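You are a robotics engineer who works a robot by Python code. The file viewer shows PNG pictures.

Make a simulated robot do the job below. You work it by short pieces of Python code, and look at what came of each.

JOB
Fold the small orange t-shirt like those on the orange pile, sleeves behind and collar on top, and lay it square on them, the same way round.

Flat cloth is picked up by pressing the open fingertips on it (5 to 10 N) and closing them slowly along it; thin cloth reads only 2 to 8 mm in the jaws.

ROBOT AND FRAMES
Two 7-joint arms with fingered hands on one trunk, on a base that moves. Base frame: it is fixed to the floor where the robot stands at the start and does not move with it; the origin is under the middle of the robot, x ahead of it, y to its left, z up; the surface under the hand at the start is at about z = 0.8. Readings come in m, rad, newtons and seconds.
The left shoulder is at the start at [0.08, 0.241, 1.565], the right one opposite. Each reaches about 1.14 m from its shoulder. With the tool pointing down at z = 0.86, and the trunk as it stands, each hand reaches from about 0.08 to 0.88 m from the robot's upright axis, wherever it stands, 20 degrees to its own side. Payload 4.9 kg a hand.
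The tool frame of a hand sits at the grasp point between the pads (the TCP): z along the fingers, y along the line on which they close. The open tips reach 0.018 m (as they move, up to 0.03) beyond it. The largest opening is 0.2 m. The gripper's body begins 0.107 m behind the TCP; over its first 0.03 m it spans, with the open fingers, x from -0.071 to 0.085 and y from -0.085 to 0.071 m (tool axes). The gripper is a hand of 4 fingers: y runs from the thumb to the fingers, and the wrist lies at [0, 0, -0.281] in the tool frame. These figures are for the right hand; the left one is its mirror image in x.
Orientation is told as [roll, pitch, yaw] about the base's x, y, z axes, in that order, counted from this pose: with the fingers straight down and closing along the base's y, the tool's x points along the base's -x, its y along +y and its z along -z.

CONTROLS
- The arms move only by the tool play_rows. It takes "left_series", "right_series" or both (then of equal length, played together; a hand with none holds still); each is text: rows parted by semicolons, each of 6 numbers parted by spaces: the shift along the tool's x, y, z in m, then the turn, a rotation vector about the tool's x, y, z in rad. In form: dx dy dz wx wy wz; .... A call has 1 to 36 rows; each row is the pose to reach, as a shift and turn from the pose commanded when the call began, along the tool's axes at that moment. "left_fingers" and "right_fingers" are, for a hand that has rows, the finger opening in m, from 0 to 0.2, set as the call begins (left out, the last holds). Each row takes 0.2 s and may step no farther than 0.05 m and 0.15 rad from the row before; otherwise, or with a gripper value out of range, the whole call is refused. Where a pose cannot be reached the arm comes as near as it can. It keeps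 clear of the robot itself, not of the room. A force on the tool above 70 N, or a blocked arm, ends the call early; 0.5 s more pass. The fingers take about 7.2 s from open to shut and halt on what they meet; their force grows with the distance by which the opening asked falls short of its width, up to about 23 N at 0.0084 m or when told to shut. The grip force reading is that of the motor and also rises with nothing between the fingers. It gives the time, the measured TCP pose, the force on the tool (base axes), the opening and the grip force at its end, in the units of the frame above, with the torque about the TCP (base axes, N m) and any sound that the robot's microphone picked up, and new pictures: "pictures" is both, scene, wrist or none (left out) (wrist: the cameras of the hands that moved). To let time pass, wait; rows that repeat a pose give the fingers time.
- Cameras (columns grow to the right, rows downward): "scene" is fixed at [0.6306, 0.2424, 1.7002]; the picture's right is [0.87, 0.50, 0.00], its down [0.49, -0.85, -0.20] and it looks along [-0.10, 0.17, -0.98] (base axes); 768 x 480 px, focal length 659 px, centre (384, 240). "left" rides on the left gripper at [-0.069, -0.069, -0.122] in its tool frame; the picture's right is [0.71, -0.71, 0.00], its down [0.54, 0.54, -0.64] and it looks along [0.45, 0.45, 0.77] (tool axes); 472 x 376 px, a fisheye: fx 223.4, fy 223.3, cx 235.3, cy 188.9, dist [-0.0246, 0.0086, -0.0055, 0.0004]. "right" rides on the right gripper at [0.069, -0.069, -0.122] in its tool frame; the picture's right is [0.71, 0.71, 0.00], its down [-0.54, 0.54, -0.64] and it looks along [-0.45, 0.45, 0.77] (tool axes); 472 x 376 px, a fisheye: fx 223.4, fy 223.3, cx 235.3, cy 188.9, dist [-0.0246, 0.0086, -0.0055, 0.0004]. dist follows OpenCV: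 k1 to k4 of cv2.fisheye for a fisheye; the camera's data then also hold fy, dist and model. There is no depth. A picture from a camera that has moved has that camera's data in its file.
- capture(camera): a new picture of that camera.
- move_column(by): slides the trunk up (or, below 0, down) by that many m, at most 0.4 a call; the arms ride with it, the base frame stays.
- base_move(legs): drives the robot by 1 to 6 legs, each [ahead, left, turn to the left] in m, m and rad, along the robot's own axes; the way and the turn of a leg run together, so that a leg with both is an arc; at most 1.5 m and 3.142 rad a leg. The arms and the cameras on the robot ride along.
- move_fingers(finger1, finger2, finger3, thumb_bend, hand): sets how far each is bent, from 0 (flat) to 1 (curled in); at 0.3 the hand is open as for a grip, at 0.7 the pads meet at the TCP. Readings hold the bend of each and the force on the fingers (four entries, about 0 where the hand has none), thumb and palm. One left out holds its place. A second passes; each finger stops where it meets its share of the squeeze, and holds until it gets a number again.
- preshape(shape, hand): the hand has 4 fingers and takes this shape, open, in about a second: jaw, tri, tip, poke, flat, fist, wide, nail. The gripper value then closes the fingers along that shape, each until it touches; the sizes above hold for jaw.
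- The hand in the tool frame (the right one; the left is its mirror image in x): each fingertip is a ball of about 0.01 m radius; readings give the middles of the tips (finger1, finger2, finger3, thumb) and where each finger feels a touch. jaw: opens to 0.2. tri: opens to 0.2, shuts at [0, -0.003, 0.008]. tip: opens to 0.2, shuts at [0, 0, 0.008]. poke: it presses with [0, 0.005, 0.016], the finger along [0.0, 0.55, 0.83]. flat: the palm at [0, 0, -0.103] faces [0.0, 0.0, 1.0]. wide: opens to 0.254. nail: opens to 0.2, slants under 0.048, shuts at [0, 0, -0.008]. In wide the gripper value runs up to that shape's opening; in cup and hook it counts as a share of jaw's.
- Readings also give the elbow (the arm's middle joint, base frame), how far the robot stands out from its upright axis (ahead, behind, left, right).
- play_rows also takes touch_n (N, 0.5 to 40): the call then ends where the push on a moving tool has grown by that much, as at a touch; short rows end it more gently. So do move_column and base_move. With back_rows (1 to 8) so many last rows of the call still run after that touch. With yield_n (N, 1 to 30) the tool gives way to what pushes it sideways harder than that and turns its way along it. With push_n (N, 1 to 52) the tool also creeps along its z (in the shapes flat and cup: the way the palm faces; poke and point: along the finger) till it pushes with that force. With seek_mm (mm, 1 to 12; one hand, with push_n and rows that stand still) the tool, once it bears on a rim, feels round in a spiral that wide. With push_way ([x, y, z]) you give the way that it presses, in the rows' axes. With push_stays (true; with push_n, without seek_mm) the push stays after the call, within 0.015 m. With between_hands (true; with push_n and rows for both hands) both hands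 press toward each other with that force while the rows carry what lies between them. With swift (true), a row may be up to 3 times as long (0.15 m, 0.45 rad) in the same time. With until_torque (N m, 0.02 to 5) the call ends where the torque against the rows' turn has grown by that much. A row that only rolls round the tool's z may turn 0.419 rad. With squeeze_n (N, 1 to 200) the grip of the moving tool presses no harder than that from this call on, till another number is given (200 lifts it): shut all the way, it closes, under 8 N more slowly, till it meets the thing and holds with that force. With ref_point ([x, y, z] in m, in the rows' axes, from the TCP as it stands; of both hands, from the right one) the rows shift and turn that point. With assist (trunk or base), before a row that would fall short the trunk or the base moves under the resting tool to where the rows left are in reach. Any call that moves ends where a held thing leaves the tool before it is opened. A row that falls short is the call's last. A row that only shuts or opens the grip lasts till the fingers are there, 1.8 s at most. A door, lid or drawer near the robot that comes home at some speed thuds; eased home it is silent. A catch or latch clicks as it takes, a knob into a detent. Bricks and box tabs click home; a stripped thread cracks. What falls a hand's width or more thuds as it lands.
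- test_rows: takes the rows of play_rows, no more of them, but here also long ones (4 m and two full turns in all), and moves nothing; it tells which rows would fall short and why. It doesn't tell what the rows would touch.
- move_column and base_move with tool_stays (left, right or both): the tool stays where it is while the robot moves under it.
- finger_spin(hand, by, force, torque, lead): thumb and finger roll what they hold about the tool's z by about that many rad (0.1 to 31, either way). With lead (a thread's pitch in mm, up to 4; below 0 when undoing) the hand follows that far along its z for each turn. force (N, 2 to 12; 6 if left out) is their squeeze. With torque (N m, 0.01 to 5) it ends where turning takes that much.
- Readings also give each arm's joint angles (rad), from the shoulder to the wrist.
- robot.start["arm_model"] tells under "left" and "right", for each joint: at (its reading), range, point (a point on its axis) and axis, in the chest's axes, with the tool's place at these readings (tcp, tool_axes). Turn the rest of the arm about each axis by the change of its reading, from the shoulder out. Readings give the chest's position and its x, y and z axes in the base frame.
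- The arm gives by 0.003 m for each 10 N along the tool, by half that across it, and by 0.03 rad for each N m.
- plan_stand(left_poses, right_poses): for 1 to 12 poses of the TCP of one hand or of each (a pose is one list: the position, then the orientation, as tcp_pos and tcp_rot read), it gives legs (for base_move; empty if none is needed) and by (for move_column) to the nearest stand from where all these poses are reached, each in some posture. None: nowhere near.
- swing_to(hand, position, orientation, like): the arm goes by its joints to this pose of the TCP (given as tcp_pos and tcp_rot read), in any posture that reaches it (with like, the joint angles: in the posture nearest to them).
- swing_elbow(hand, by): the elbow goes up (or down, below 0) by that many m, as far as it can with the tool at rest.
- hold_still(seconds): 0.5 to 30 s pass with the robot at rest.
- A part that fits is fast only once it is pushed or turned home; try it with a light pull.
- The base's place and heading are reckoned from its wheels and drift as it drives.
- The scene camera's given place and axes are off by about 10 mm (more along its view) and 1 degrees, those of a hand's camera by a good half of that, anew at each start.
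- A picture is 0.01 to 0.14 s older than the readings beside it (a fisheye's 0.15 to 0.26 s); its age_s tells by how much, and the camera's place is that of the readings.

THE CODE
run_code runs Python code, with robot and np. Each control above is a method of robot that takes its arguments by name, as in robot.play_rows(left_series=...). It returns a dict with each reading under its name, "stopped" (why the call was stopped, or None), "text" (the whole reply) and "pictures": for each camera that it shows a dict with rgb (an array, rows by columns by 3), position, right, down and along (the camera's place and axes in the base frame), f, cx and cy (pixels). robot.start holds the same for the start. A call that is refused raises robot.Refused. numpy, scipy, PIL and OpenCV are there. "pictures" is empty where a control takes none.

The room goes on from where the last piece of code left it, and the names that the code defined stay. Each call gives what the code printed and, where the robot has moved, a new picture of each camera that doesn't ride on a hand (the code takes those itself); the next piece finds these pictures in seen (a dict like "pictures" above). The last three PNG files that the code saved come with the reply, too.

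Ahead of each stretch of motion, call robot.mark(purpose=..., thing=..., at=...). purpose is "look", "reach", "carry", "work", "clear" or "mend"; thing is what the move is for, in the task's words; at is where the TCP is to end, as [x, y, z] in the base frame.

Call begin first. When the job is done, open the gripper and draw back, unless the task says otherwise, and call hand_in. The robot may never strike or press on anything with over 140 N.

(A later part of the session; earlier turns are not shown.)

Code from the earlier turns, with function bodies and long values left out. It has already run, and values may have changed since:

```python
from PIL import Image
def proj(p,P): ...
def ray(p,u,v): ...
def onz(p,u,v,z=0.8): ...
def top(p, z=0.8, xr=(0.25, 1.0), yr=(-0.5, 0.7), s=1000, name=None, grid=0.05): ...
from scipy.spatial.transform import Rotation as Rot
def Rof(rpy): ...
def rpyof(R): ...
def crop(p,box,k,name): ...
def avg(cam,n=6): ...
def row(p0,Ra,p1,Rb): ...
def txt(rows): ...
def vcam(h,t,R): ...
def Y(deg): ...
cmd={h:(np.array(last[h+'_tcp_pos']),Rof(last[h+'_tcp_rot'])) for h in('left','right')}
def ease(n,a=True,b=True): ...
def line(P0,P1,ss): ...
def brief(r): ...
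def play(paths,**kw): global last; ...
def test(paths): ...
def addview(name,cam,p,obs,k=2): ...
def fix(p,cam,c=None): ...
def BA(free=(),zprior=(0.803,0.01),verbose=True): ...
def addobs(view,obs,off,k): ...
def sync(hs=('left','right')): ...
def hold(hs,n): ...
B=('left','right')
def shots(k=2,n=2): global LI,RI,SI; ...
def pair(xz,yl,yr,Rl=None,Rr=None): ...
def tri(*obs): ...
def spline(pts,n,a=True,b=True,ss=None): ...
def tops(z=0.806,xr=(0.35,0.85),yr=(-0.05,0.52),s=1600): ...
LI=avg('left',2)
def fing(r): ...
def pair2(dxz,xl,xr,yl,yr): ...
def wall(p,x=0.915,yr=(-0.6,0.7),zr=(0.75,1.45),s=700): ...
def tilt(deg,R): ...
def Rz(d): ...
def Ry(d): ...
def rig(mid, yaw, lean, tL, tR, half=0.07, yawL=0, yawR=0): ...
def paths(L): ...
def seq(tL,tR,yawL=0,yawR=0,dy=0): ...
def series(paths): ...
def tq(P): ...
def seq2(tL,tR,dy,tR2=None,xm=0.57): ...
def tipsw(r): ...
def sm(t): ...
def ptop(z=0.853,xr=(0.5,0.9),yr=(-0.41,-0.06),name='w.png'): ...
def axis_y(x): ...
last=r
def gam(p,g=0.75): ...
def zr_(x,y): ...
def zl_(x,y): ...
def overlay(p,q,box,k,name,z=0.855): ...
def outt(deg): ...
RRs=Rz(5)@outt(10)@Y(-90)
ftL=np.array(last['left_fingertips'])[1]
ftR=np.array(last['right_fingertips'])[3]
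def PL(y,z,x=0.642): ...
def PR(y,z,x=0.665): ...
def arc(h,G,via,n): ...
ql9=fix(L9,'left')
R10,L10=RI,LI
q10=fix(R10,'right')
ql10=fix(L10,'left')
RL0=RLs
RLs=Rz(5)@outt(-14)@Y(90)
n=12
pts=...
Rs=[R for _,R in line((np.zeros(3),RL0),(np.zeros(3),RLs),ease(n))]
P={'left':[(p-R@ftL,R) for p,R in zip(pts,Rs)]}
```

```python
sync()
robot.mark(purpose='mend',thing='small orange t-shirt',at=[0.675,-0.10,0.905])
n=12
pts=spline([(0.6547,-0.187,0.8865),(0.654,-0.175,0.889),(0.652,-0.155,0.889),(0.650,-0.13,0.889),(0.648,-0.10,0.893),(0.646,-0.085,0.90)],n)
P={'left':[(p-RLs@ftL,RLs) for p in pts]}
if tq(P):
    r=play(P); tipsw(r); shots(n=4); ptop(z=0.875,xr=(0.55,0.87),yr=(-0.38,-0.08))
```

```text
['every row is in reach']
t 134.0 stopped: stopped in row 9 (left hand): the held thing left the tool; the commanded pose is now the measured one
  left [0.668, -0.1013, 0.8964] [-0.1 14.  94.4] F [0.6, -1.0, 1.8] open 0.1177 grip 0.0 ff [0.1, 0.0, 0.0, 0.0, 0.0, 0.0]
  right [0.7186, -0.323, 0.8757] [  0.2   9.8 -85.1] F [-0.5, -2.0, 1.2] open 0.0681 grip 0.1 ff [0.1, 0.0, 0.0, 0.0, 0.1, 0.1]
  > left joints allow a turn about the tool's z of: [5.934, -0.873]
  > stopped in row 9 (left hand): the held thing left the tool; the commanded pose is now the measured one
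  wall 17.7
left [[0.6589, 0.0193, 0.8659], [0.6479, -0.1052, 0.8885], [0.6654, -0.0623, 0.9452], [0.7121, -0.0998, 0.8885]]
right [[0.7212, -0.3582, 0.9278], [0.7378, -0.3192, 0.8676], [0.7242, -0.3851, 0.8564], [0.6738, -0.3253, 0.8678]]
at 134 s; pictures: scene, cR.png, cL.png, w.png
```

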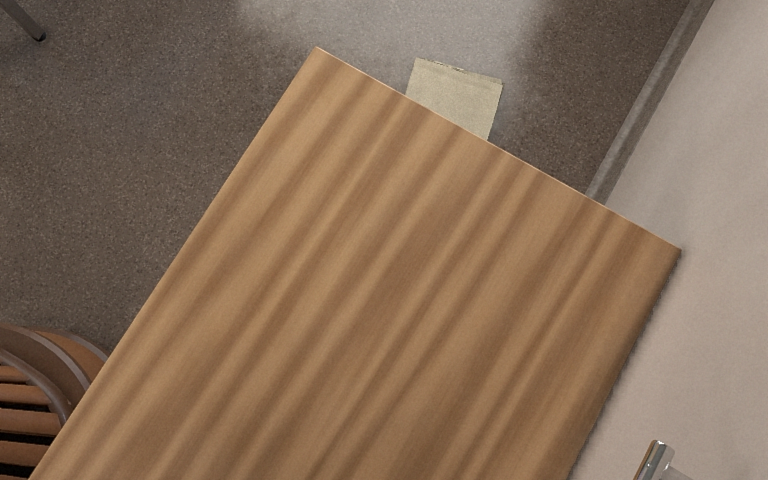

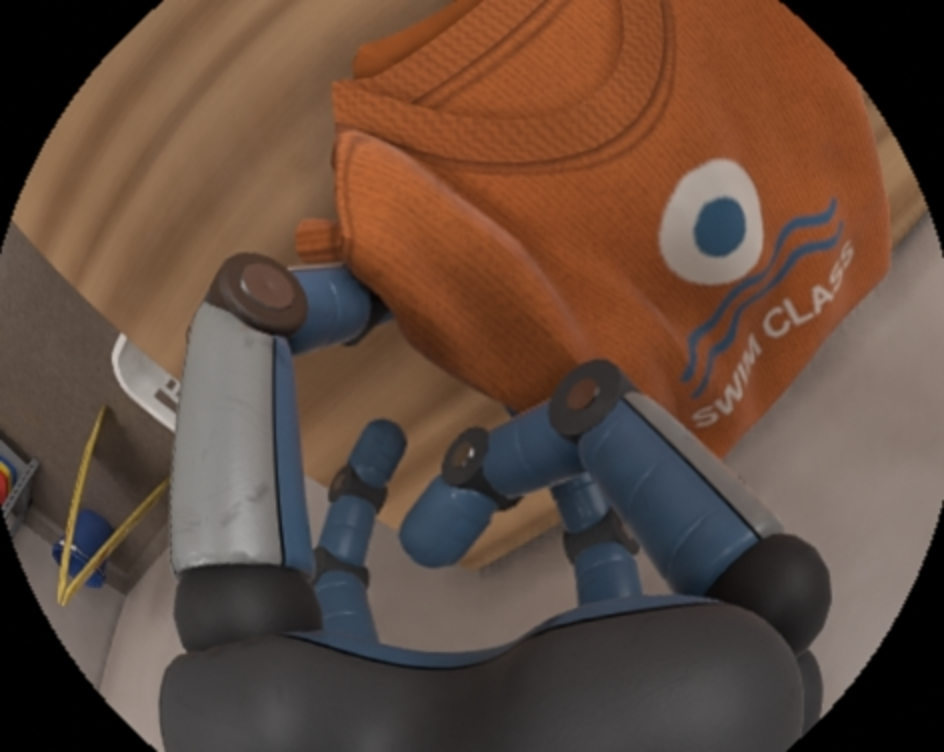

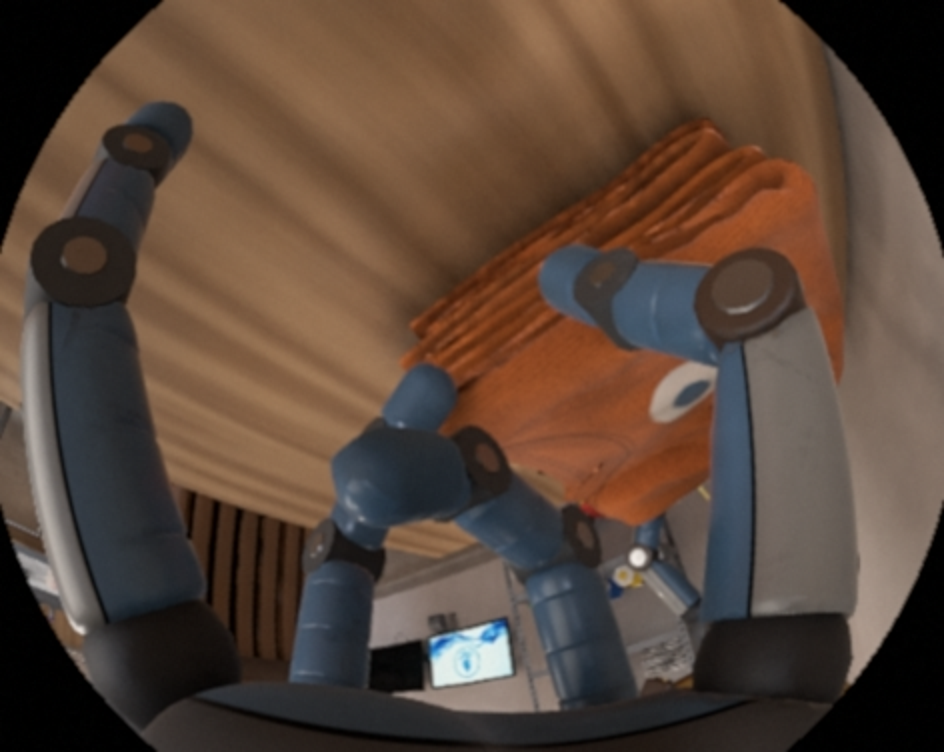

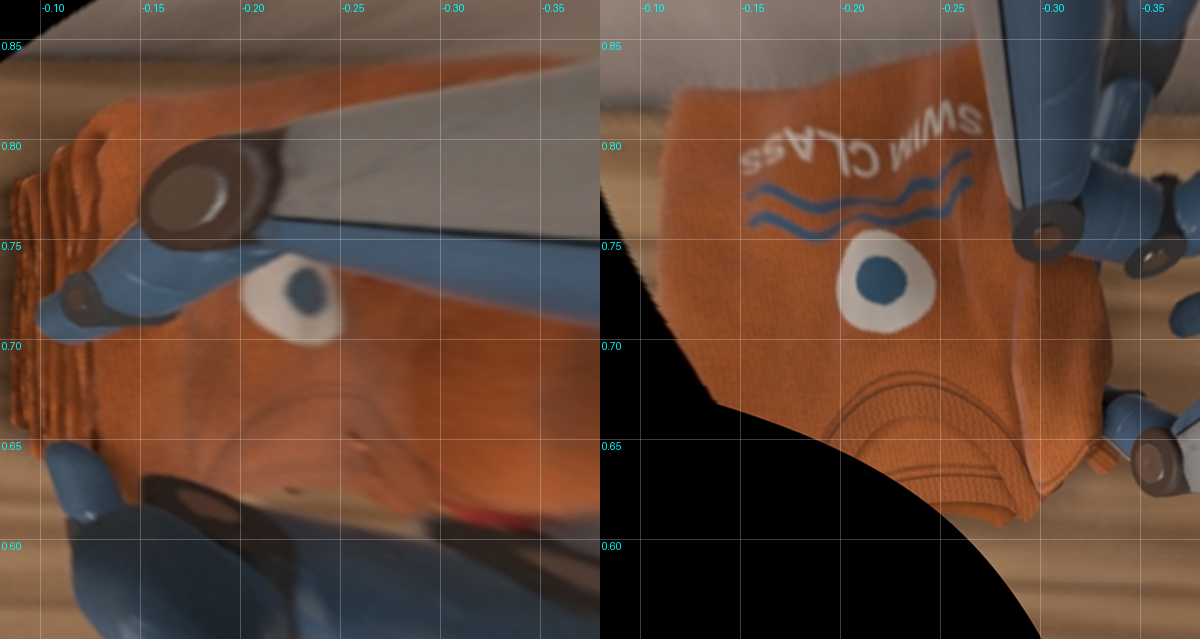

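```python
sync()
robot.mark(purpose='work',thing='small orange t-shirt',at=[0.68,-0.19,0.885])
n=11
pts=spline([(0.648,-0.105,0.8885),(0.650,-0.112,0.905),(0.655,-0.15,0.915),(0.660,-0.185,0.903),(0.661,-0.19,0.884)],n)
P={'left':[(p-RLs@ftL,RLs) for p in pts]}
if tq(P):
    r=play(P); tipsw(r)
    way=(RLs.T@np.array([0,0,-1.])).round(3).tolist()
    r=play(hold(('left',),10),push_n=4,push_way=way); sync(('left',)); tipsw(r); shots(n=4); R12,L12=RI,LI
```

```text
['every row is in reach']
t 137.3 stopped: None
  left [0.6794, -0.1876, 0.8917] [-0.1 13.9 94.5] F [0.4, -0.1, 2.0] open 0.1177 grip 0.0 ff [0.0, 0.1, 0.1, 0.0, 0.0, 0.0]
  right [0.7185, -0.3234, 0.8757] [  0.2   9.8 -85.1] F [-0.4, -1.3, 0.9] open 0.0681 grip 0.1 ff [0.0, 0.1, 0.0, 0.0, 0.1, 0.0]
  > left joints allow a turn about the tool's z of: [6.109, -0.698]
  wall 17.9
left [[0.6702, -0.067, 0.8613], [0.6593, -0.1916, 0.8838], [0.6767, -0.1487, 0.9406], [0.7235, -0.186, 0.8838]]
right [[0.7211, -0.3586, 0.9278], [0.7377, -0.3196, 0.8676], [0.7241, -0.3855, 0.8564], [0.6737, -0.3257, 0.8678]]
t 139.7 stopped: None
  left [0.679, -0.1875, 0.8897] [-0.1 13.9 94.4] F [0.8, -0.2, 3.3] open 0.1177 grip 0.0 ff [0.1, 0.1, 0.0, 0.0, 0.0, 0.0]
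  right [0.7185, -0.3235, 0.8758] [  0.2   9.8 -85.1] F [-0.4, -1.3, 0.8] open 0.0681 grip 0.1 ff [0.0, 0.1, 0.0, 0.0, 0.1, 0.0]
  > left joints allow a turn about the tool's z of: [6.109, -0.698]
  wall 14.2
left [[0.6699, -0.0669, 0.8593], [0.6589, -0.1914, 0.8818], [0.6764, -0.1486, 0.9386], [0.7231, -0.1859, 0.8818]]
right [[0.7211, -0.3587, 0.9279], [0.7377, -0.3197, 0.8677], [0.7241, -0.3856, 0.8565], [0.6737, -0.3258, 0.8679]]
at 140 s; pictures: scene, cR.png, cL.png
```

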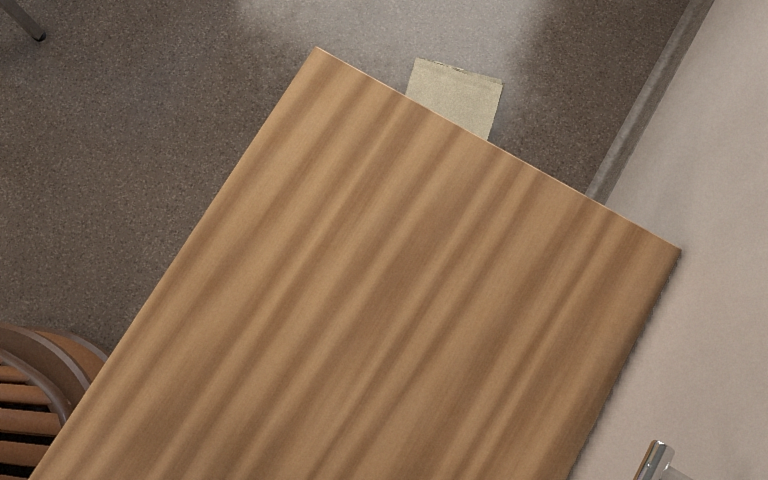

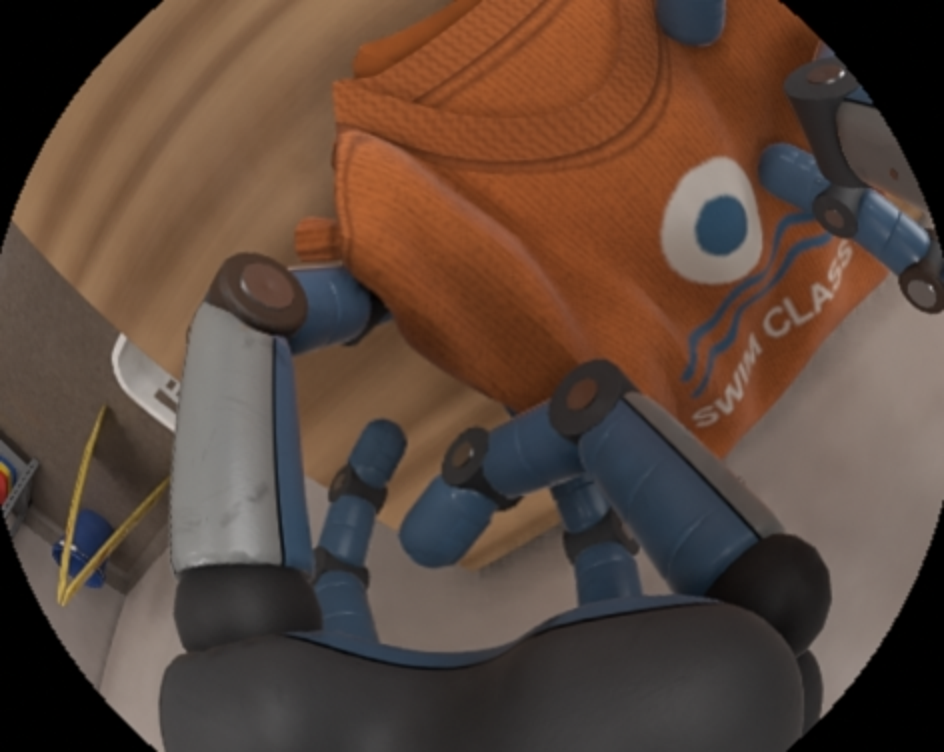

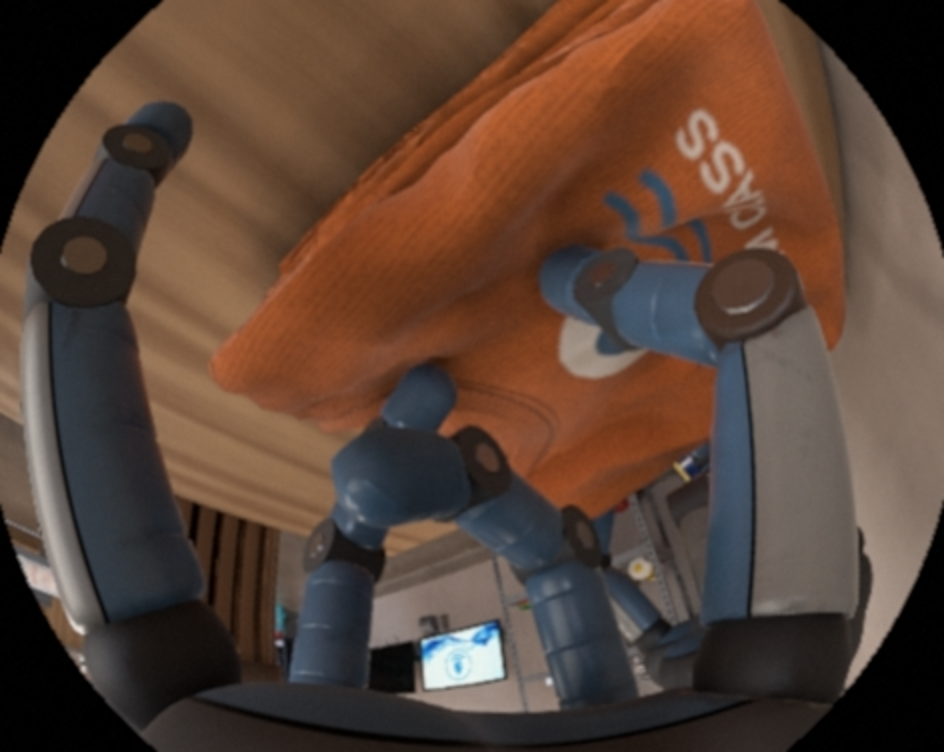

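```python
sync()
lat=np.array([-0.087,0.996,0])
n=8; s=ease(n)
pL,pR=cmd['left'][0].copy(),cmd['right'][0].copy()
P={'left':[(pL+lat*0.018*t,RLs) for t in s],'right':[(pR+lat*0.018*t+np.array([0,0,0.010*min(1,t*3.5+0.15)]),RRs) for t in s]}
if tq(P):
    r=play(P); tipsw(r); shots(n=4); R13,L13=RI,LI
    a=top(fix(L12,'left'),z=0.872,xr=(0.55,0.87),yr=(-0.30,-0.06),s=2000); b=top(fix(L13,'left'),z=0.872,xr=(0.55,0.87),yr=(-0.30,-0.06),s=2000)
    c=top(fix(R12,'right'),z=0.872,xr=(0.55,0.87),yr=(-0.39,-0.15),s=2000); d=top(fix(R13,'right'),z=0.872,xr=(0.55,0.87),yr=(-0.39,-0.15),s=2000)
    W=Image.new('RGB',(a.width*4,a.height))
    for i,m in enumerate((a,b,c,d)): W.paste(m,(a.width*i,0))
    W.save('w.png')
```

```text
['every row is in reach']
t 141.8 stopped: None
  left [0.678, -0.1707, 0.8892] [-0.2 14.  94.4] F [-0.1, -4.1, 5.1] open 0.1177 grip 0.2 ff [0.0, 0.0, 0.0, 0.0, 0.0, 0.0]
  right [0.7166, -0.3064, 0.886] [  0.1   9.8 -85.1] F [0.4, -3.3, 1.2] open 0.0681 grip 0.1 ff [0.0, 0.0, 0.0, 0.0, 0.0, 0.1]
  > left joints allow a turn about the tool's z of: [6.109, -0.873]
  > right joints allow a turn about the tool's z of: [2.269, -3.665]
  wall 20.6
left [[0.6689, -0.0501, 0.8587], [0.6584, -0.1751, 0.8818], [0.6753, -0.1317, 0.938], [0.7221, -0.1691, 0.8814]]
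right [[0.7193, -0.3416, 0.9381], [0.7358, -0.3026, 0.8779], [0.7222, -0.3685, 0.8667], [0.6717, -0.3087, 0.8782]]
at 142 s; pictures: scene, cR.png, cL.png, w.png
```

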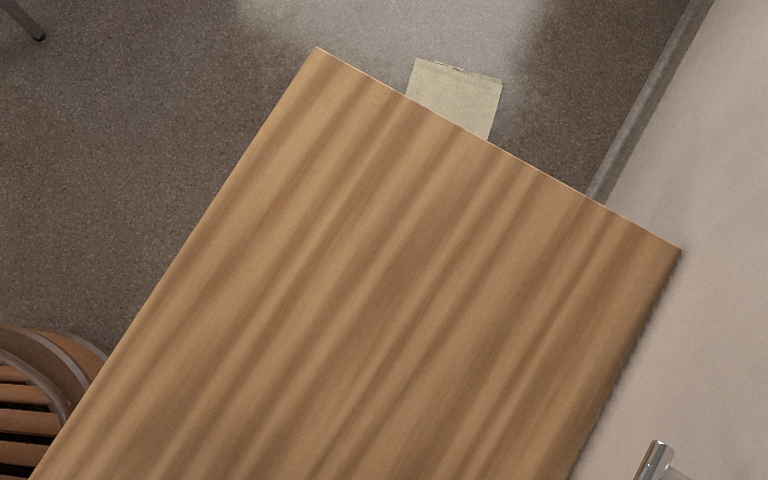

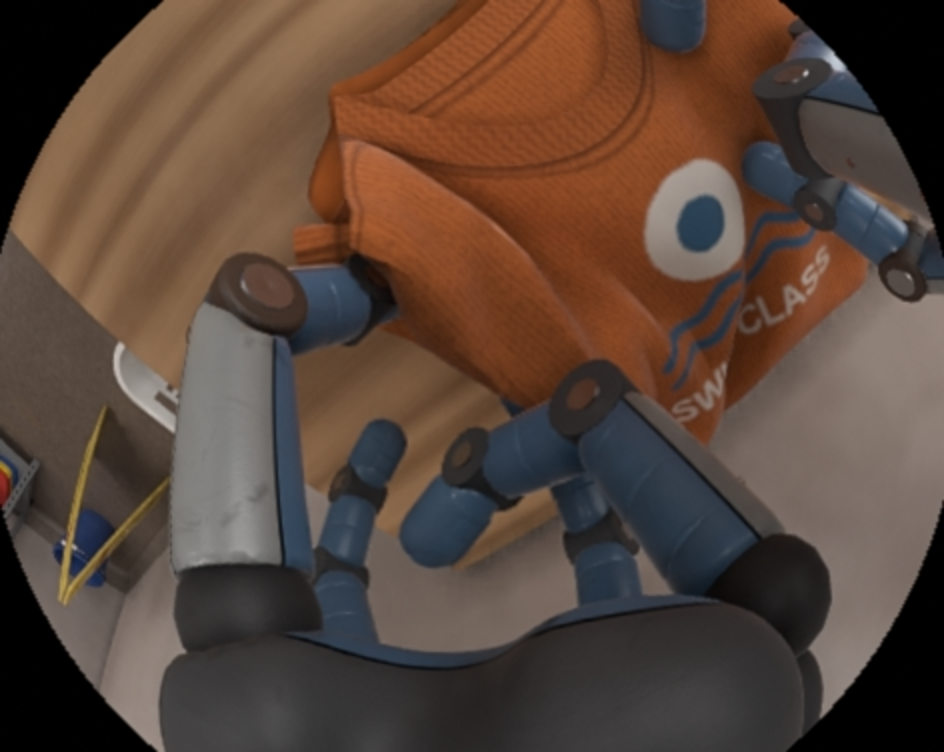

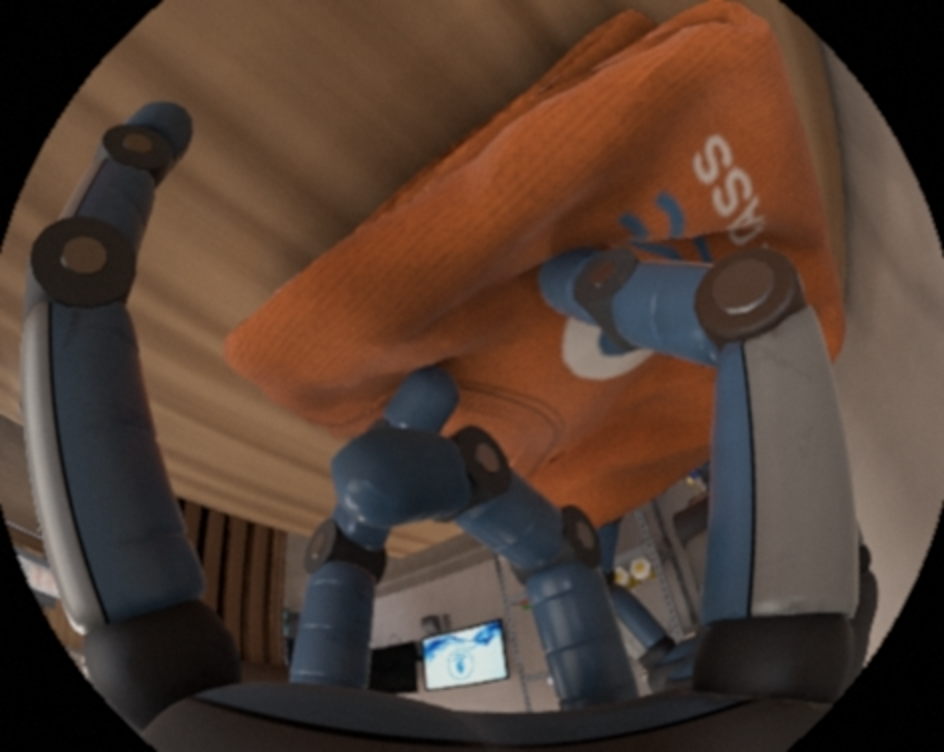

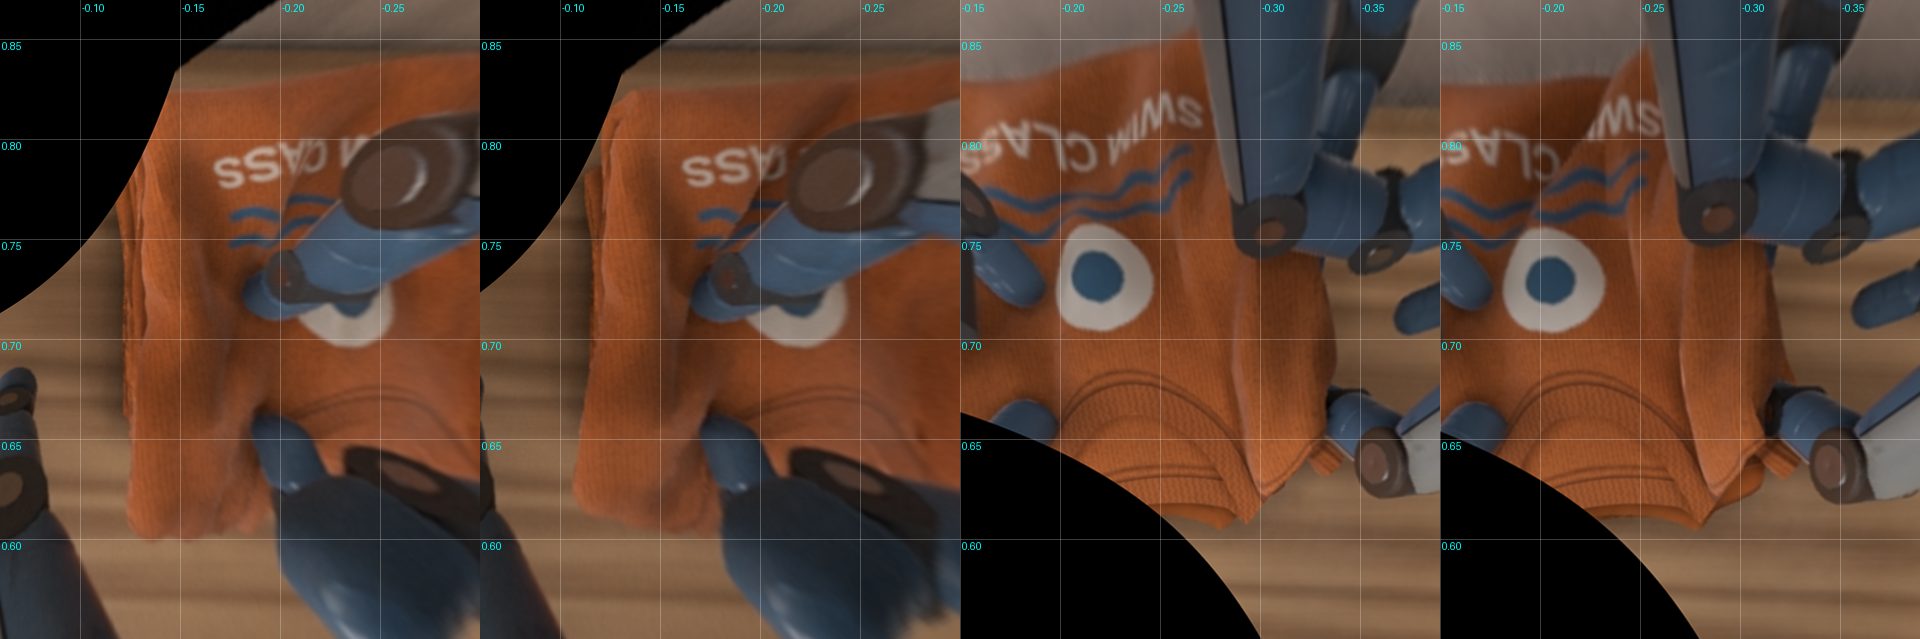

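```python
sync()
RR0=RRs; RRs=Rz(5)@outt(28)@Y(-90)
n=20
pts=spline([(0.6717,-0.3087,0.878),(0.674,-0.335,0.877),(0.676,-0.362,0.882),(0.676,-0.368,0.905),(0.673,-0.34,0.921),(0.669,-0.307,0.908),(0.668,-0.301,0.886)],n)
Rs=[R for _,R in line((np.zeros(3),RR0),(np.zeros(3),RRs),np.clip(ease(n)*1.4-0.2,0,1))]
P={'right':[(p-R@ftR,R) for p,R in zip(pts,Rs)]}
e=P['right'][-1]
Pt={'right':P['right']+[(e[0]+lat*0.012+[0,0,-0.005],RRs)],'left':[cmd['left']]*n+[(cmd['left'][0]-lat*0.02,RLs)]}
if tq(Pt):
    robot.mark(purpose='work',thing='small orange t-shirt',at=e[0].round(3).tolist())
    r=play(P); tipsw(r); shots(n=4); ptop(z=0.872,xr=(0.55,0.87),yr=(-0.38,-0.08))
```

```text
['every row is in reach']
t 143.3 stopped: stopped in row 7 (right hand): the held thing left the tool; the commanded pose is now the measured one
  left [0.6779, -0.171, 0.8893] [-0.2 13.9 94.4] F [0.3, -3.1, 4.7] open 0.1177 grip 0.1 ff [0.0, 0.0, 0.0, 0.0, 0.0, 0.0]
  right [0.7198, -0.3505, 0.8863] [  0.1  11.7 -85.1] F [0.1, -0.4, 0.5] open 0.0681 grip 0.1 ff [0.1, 0.1, 0.0, 0.0, 0.0, 0.0]
  > right joints allow a turn about the tool's z of: [2.269, -3.665]
  > stopped in row 7 (right hand): the held thing left the tool; the commanded pose is now the measured one
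  wall 14.3
left [[0.6688, -0.0504, 0.8589], [0.6583, -0.1754, 0.8819], [0.6752, -0.1321, 0.9382], [0.722, -0.1694, 0.8815]]
right [[0.7227, -0.3874, 0.9372], [0.7389, -0.3465, 0.8783], [0.7253, -0.4119, 0.865], [0.6749, -0.3525, 0.8785]]
at 143 s; pictures: scene, cR.png, cL.png, w.png
```

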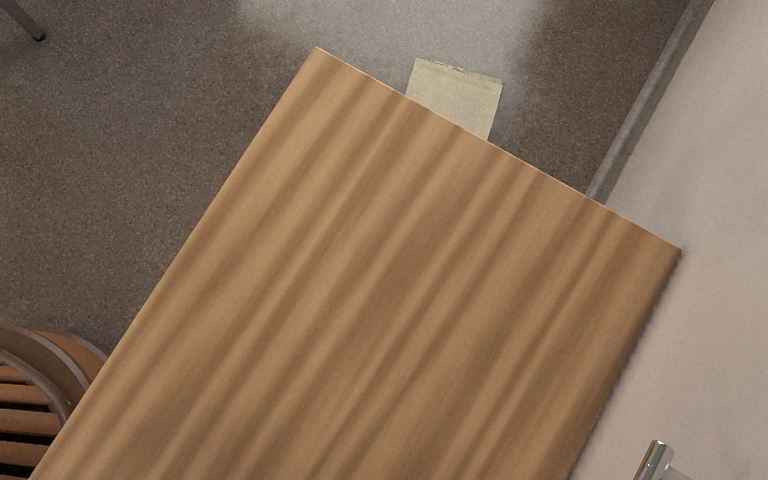

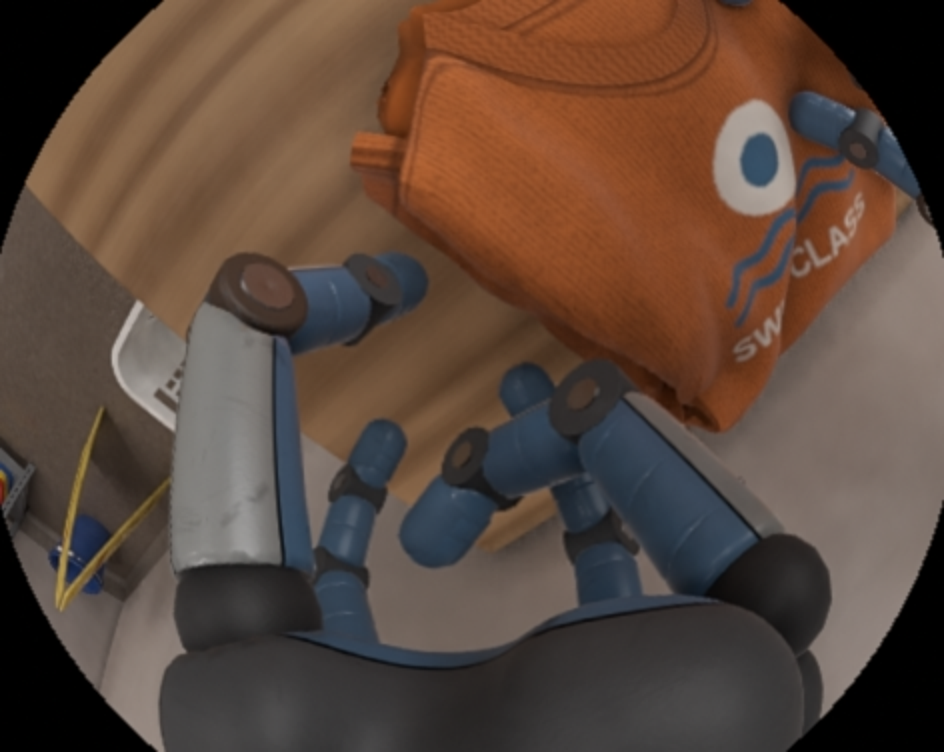

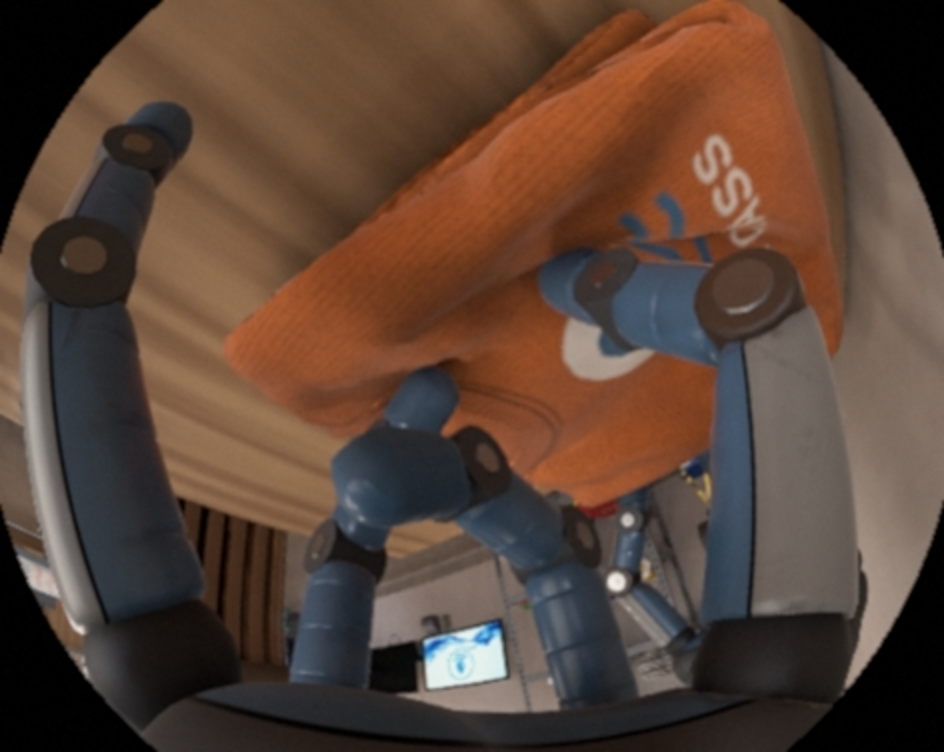

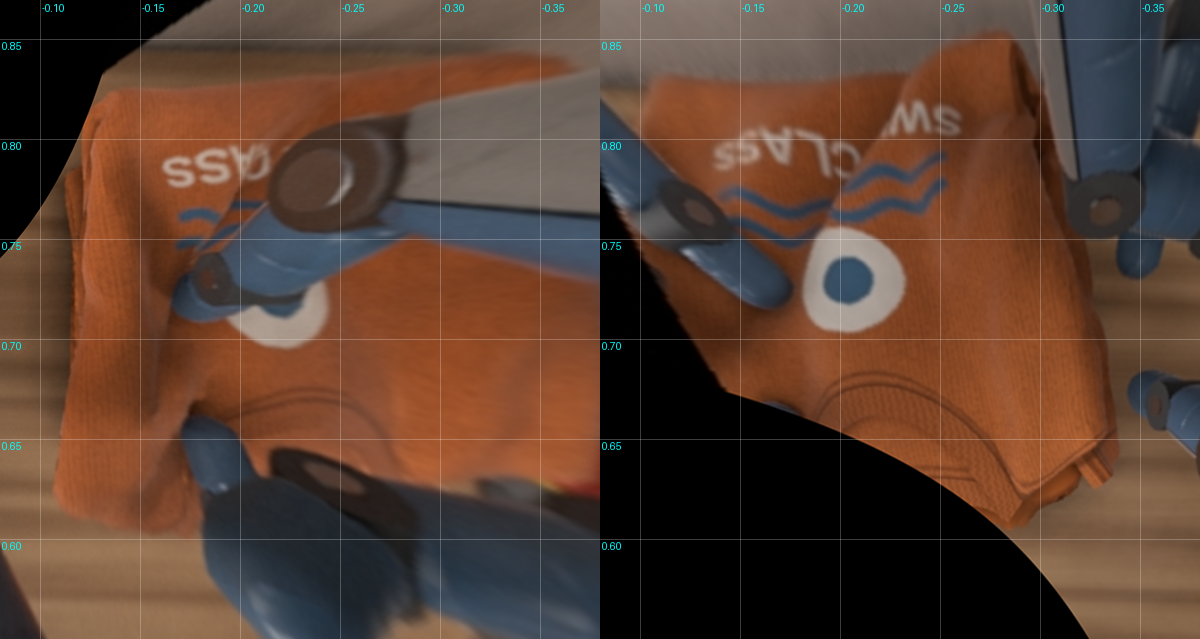

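```python
def resync(hs):
    for h in hs: cmd[h]=(np.array(last[h+'_tcp_pos']),Rof(last[h+'_tcp_rot']))
resync(('right',))
n=13
pts=spline([(0.675,-0.3525,0.8785),(0.675,-0.358,0.90),(0.673,-0.337,0.919),(0.669,-0.308,0.908),(0.668,-0.302,0.886)],n)
Rs=[R for _,R in line((np.zeros(3),cmd['right'][1]),(np.zeros(3),RRs),ease(n))]
P={'right':[(p-R@ftR,R) for p,R in zip(pts,Rs)]}
if tq(P):
    r=play(P); tipsw(r)
    if r['stopped'] is None:
        way=(RRs.T@np.array([0,0,-1.])).round(3).tolist()
        r=play(hold(('right',),10),push_n=4,push_way=way); sync(('right',)); tipsw(r)
    shots(n=4)
```

```text
['every row is in reach']
t 146.3 stopped: None
  left [0.6779, -0.1706, 0.8897] [-0.1 13.9 94.4] F [0.2, -2.8, 4.1] open 0.1177 grip 0.1 ff [0.1, 0.1, 0.0, 0.1, 0.0, 0.0]
  right [0.7129, -0.3015, 0.8933] [  0.   27.9 -84.9] F [-0.3, -1.7, 3.0] open 0.0681 grip 0.2 ff [0.1, 0.0, 0.0, 0.0, 0.1, 0.1]
  > right joints allow a turn about the tool's z of: [2.443, -3.491]
  wall 26.8
left [[0.6688, -0.05, 0.8593], [0.6583, -0.175, 0.8823], [0.6753, -0.1317, 0.9386], [0.722, -0.169, 0.8818]]
right [[0.7171, -0.351, 0.9318], [0.7318, -0.2952, 0.8862], [0.7178, -0.3545, 0.8556], [0.6678, -0.3016, 0.8864]]
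t 148.6 stopped: None
  left [0.6778, -0.1706, 0.8897] [-0.1 13.9 94.4] F [0.2, -2.8, 4.0] open 0.1177 grip 0.0 ff [0.0, 0.1, 0.0, 0.1, 0.1, 0.1]
  right [0.7128, -0.302, 0.8925] [  0.1  27.9 -84.9] F [0.0, -1.5, 3.6] open 0.0681 grip 0.1 ff [0.0, 0.1, 0.0, 0.0, 0.0, 0.1]
  > right joints allow a turn about the tool's z of: [2.443, -3.491]
  wall 21.5
left [[0.6687, -0.05, 0.8593], [0.6582, -0.175, 0.8823], [0.6752, -0.1317, 0.9386], [0.7219, -0.169, 0.8818]]
right [[0.7169, -0.3515, 0.931], [0.7317, -0.2958, 0.8854], [0.7177, -0.355, 0.8548], [0.6677, -0.3021, 0.8855]]
at 149 s; pictures: scene, cR.png, cL.png
```

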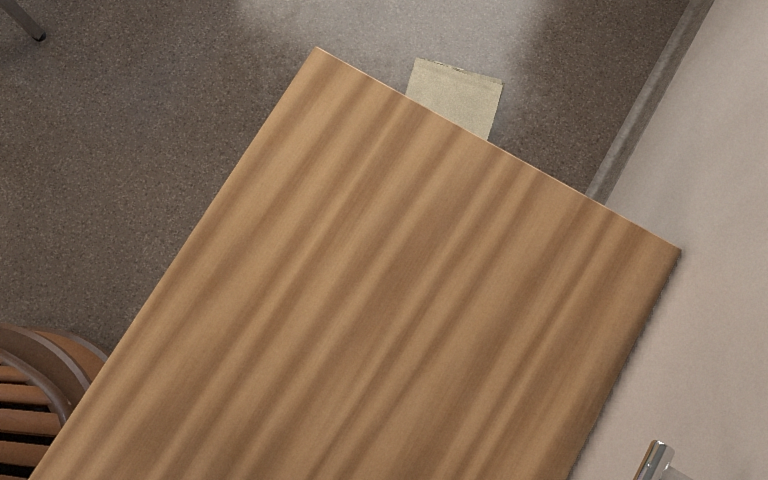

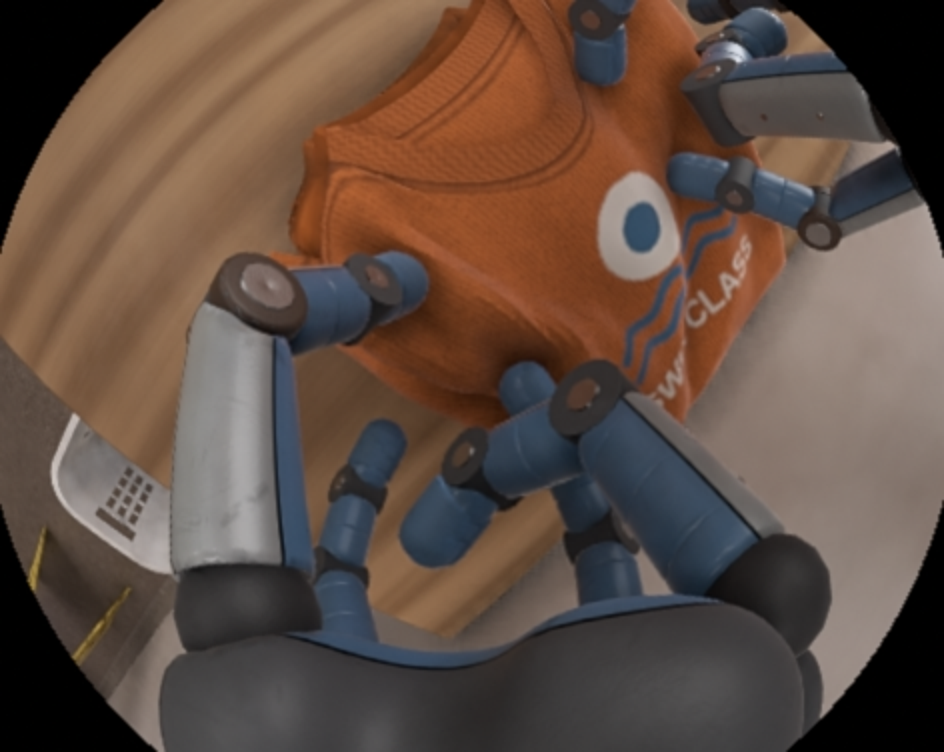

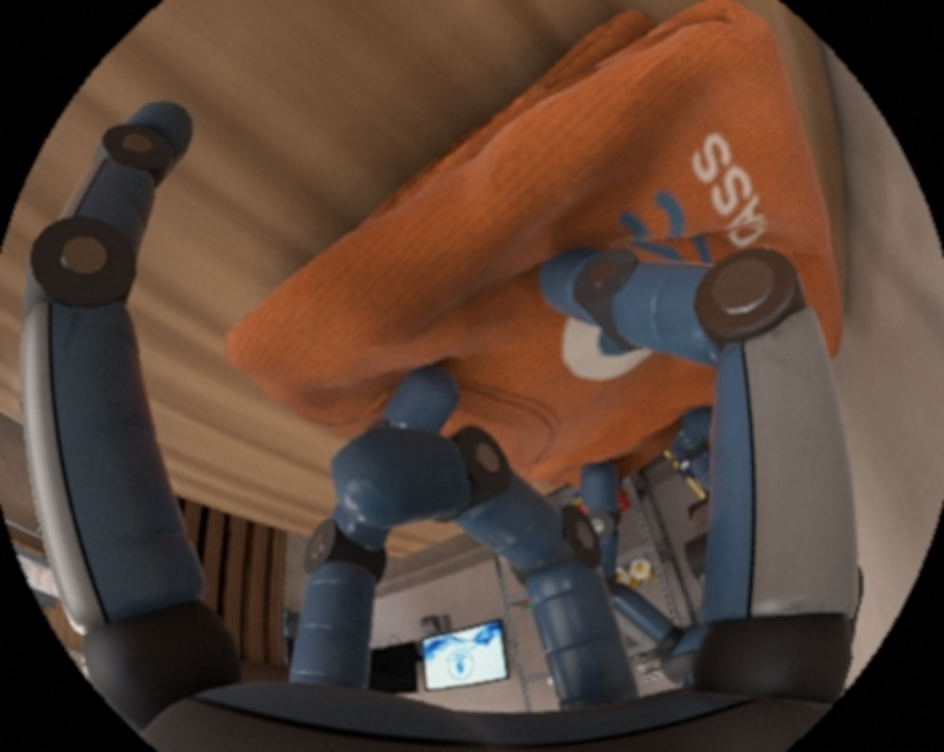

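```python
sync()
far=np.array([0.7317,-0.2958,0.8854]); Q=Rot.from_rotvec(lat*np.radians(-4)).as_matrix()
pR1=far+Q@(cmd['right'][0]-far); RR1=Q@RRs
A=line(cmd['right'],(pR1,RR1),ease(3)); s=ease(10); pL=cmd['left'][0].copy()
P={'right':A+[(pR1+lat*0.015*t,RR1) for t in s],'left':[cmd['left']]*3+[(pL-lat*0.024*t,RLs) for t in s]}
if tq(P):
    r=play(P); tipsw(r); shots(n=4); ptop(z=0.875,xr=(0.55,0.87),yr=(-0.38,-0.08))
```

```text
['every row is in reach']
t 151.6 stopped: None
  left [0.6795, -0.1943, 0.8897] [-0.1 13.9 94.4] F [1.5, 0.4, 1.9] open 0.1177 grip 0.0 ff [0.0, 0.0, 0.0, 0.0, 0.0, 0.0]
  right [0.7111, -0.2867, 0.8907] [  4.4  28.  -82.9] F [0.7, -2.6, 1.5] open 0.0681 grip 0.0 ff [0.0, 0.1, 0.1, 0.0, 0.0, 0.0]
  > left joints allow a turn about the tool's z of: [6.109, -0.698]
  > right joints allow a turn about the tool's z of: [2.443, -3.491]
  wall 36.8
left [[0.6704, -0.0737, 0.8593], [0.6595, -0.1975, 0.8819], [0.6769, -0.1554, 0.9386], [0.7236, -0.1927, 0.8818]]
right [[0.7127, -0.3366, 0.929], [0.7305, -0.2804, 0.885], [0.7185, -0.3394, 0.8529], [0.6666, -0.2867, 0.8808]]
at 152 s; pictures: scene, cR.png, cL.png, w.png
```

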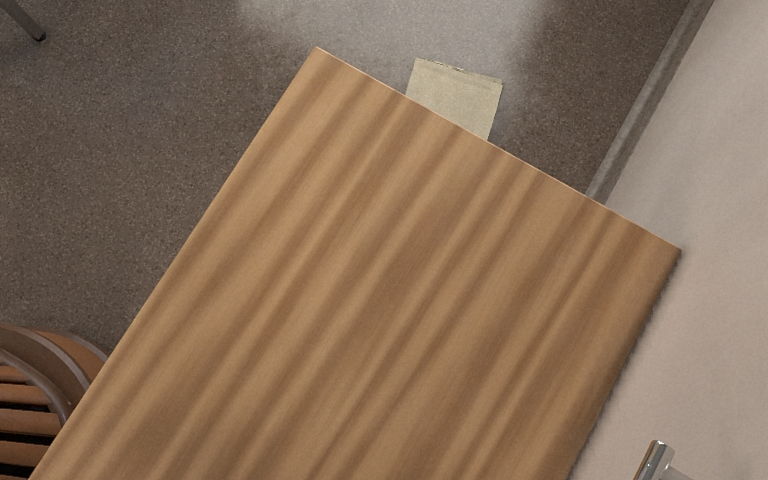

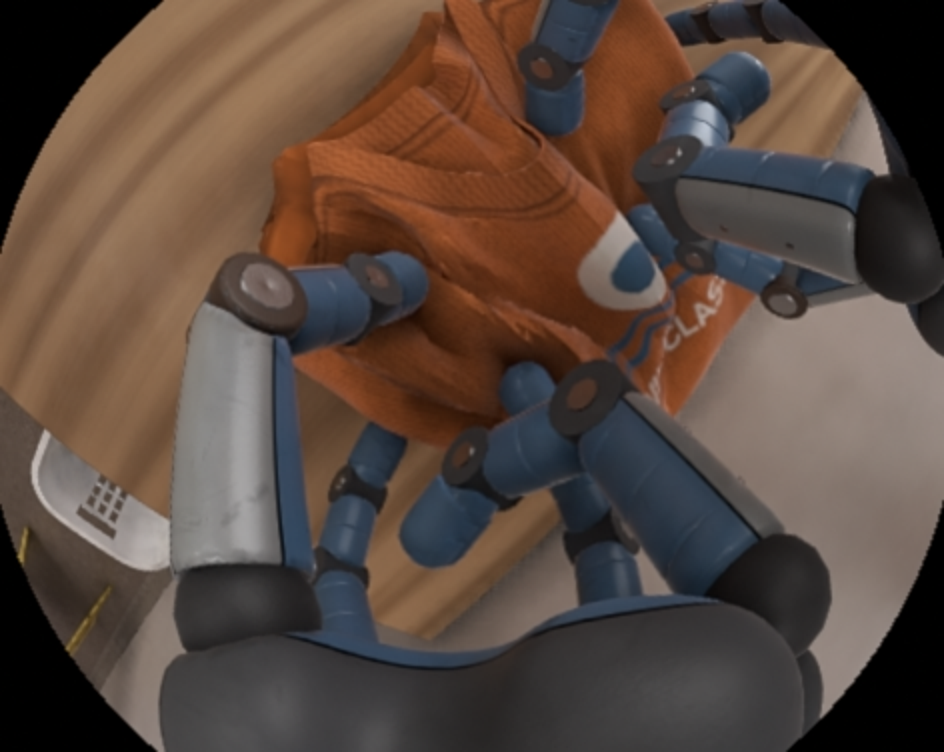

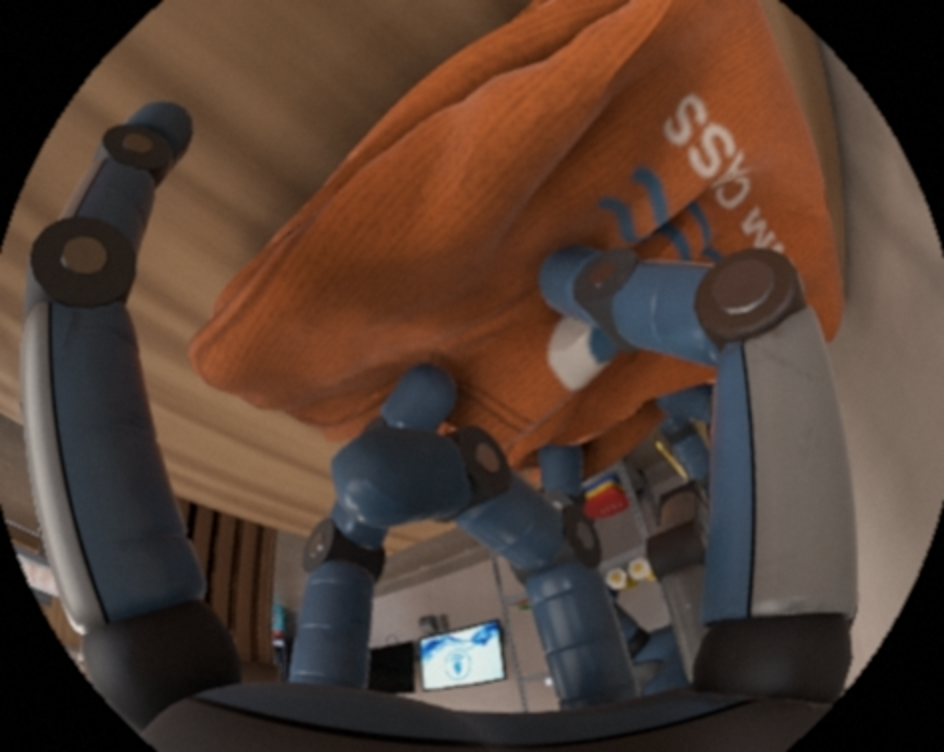

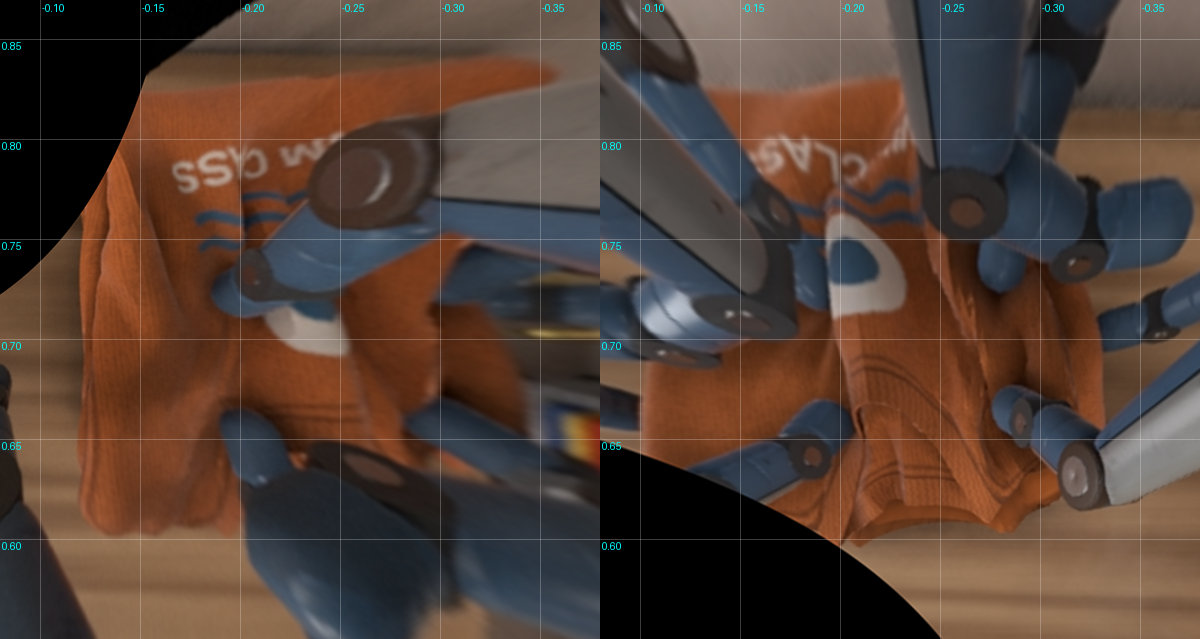

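```python
resync(B)
robot.mark(purpose='clear',thing='small orange t-shirt',at=[0.68,-0.39,1.0])
n=16
RRv=Rz(12)@outt(28)@Y(-90); RLv=Rz(0)@outt(-5)@Y(90)
pR0,pL0=cmd['right'][0],cmd['left'][0]
ptsR=spline([pR0,pR0+[0,-0.005,0.012],pR0+[0,-0.03,0.026],pR0+[-0.01,-0.065,0.065],[0.68,-0.375,1.0]],n)
ptsL=spline([pL0,pL0+[0,0.002,0.015],pL0+[0,0.02,0.05],pL0+[-0.03,0.06,0.11],[0.61,-0.11,1.05]],n)
sr=np.clip(ease(n)*1.3-0.3,0,1)
P={'right':[(p,R[1]) for p,R in zip(ptsR,line(cmd['right'],(pR0,RRv),sr))],'left':[(p,R[1]) for p,R in zip(ptsL,line(cmd['left'],(pL0,RLv),sr))]}
C=np.array([[0.6,-0.12,0.87],[0.62,-0.34,0.87],[0.82,-0.3,0.87],[0.82,-0.12,0.87]])
for h in B: print(h,proj(vcam(h,*P[h][-1]),C).round().tolist())
def play_on(P,**kw):
    # plays the rows; if the call ends only because the cloth slid off a finger, goes on with the rest
    r=play(P,**kw)
    import re
    while r['stopped'] and 'left the tool' in r['stopped']:
        k=int(re.search(r'row (\d+)',r['stopped']).group(1)); resync(tuple(P))
        j=max(int(np.argmin([np.linalg.norm(p-cmd[h][0]) for p,_ in P[h]])) for h in P)
        P={h:v[j+1:] for h,v in P.items()}
        if not len(list(P.values())[0]): break
        r=play(P,**kw)
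    return r
if tq(P):
    r=play_on(P); shots(n=6); ptop(z=0.875); R14,L14=RI,LI
```

```text
left [[228.0, 105.0], [319.0, 178.0], [394.0, 102.0], [345.0, 11.0]]
right [[305.0, 15.0], [193.0, 98.0], [295.0, 191.0], [361.0, 127.0]]
['every row is in reach']
t 152.8 stopped: stopped in row 4 (left hand): the held thing left the tool; the commanded pose is now the measured one
  left [0.68, -0.1874, 0.917] [-0.1 13.9 94.4] F [-0.3, -0.3, 0.4] open 0.1177 grip 0.1 ff [0.0, 0.0, 0.0, 0.1, 0.0, 0.1]
  right [0.7108, -0.2987, 0.9072] [  4.5  28.  -82.9] F [-1.0, 0.1, 0.2] open 0.0681 grip 0.2 ff [0.0, 0.1, 0.1, 0.0, 0.1, 0.0]
  > left joints allow a turn about the tool's z of: [6.109, -0.698]
  > right joints allow a turn about the tool's z of: [2.443, -3.491]
  > stopped in row 4 (left hand): the held thing left the tool; the commanded pose is now the measured one
  wall 7.1
t 156.3 stopped: None
  left [0.6098, -0.1098, 1.0498] [ 0.1  5.2 90. ] F [0.9, -0.8, 1.6] open 0.1177 grip 0.0 ff [0.0, 0.0, 0.0, 0.0, 0.0, 0.0]
  right [0.6801, -0.3751, 1.0004] [  0.1  28.1 -77.9] F [-0.1, -2.2, -1.0] open 0.0681 grip 0.0 ff [0.1, 0.0, 0.0, 0.0, 0.0, 0.1]
  > left joints allow a turn about the tool's z of: [5.585, -1.047]
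  > right joints allow a turn about the tool's z of: [2.443, -3.491]
  wall 3.9
at 156 s; pictures: scene, cR.png, cL.png, w.png
```

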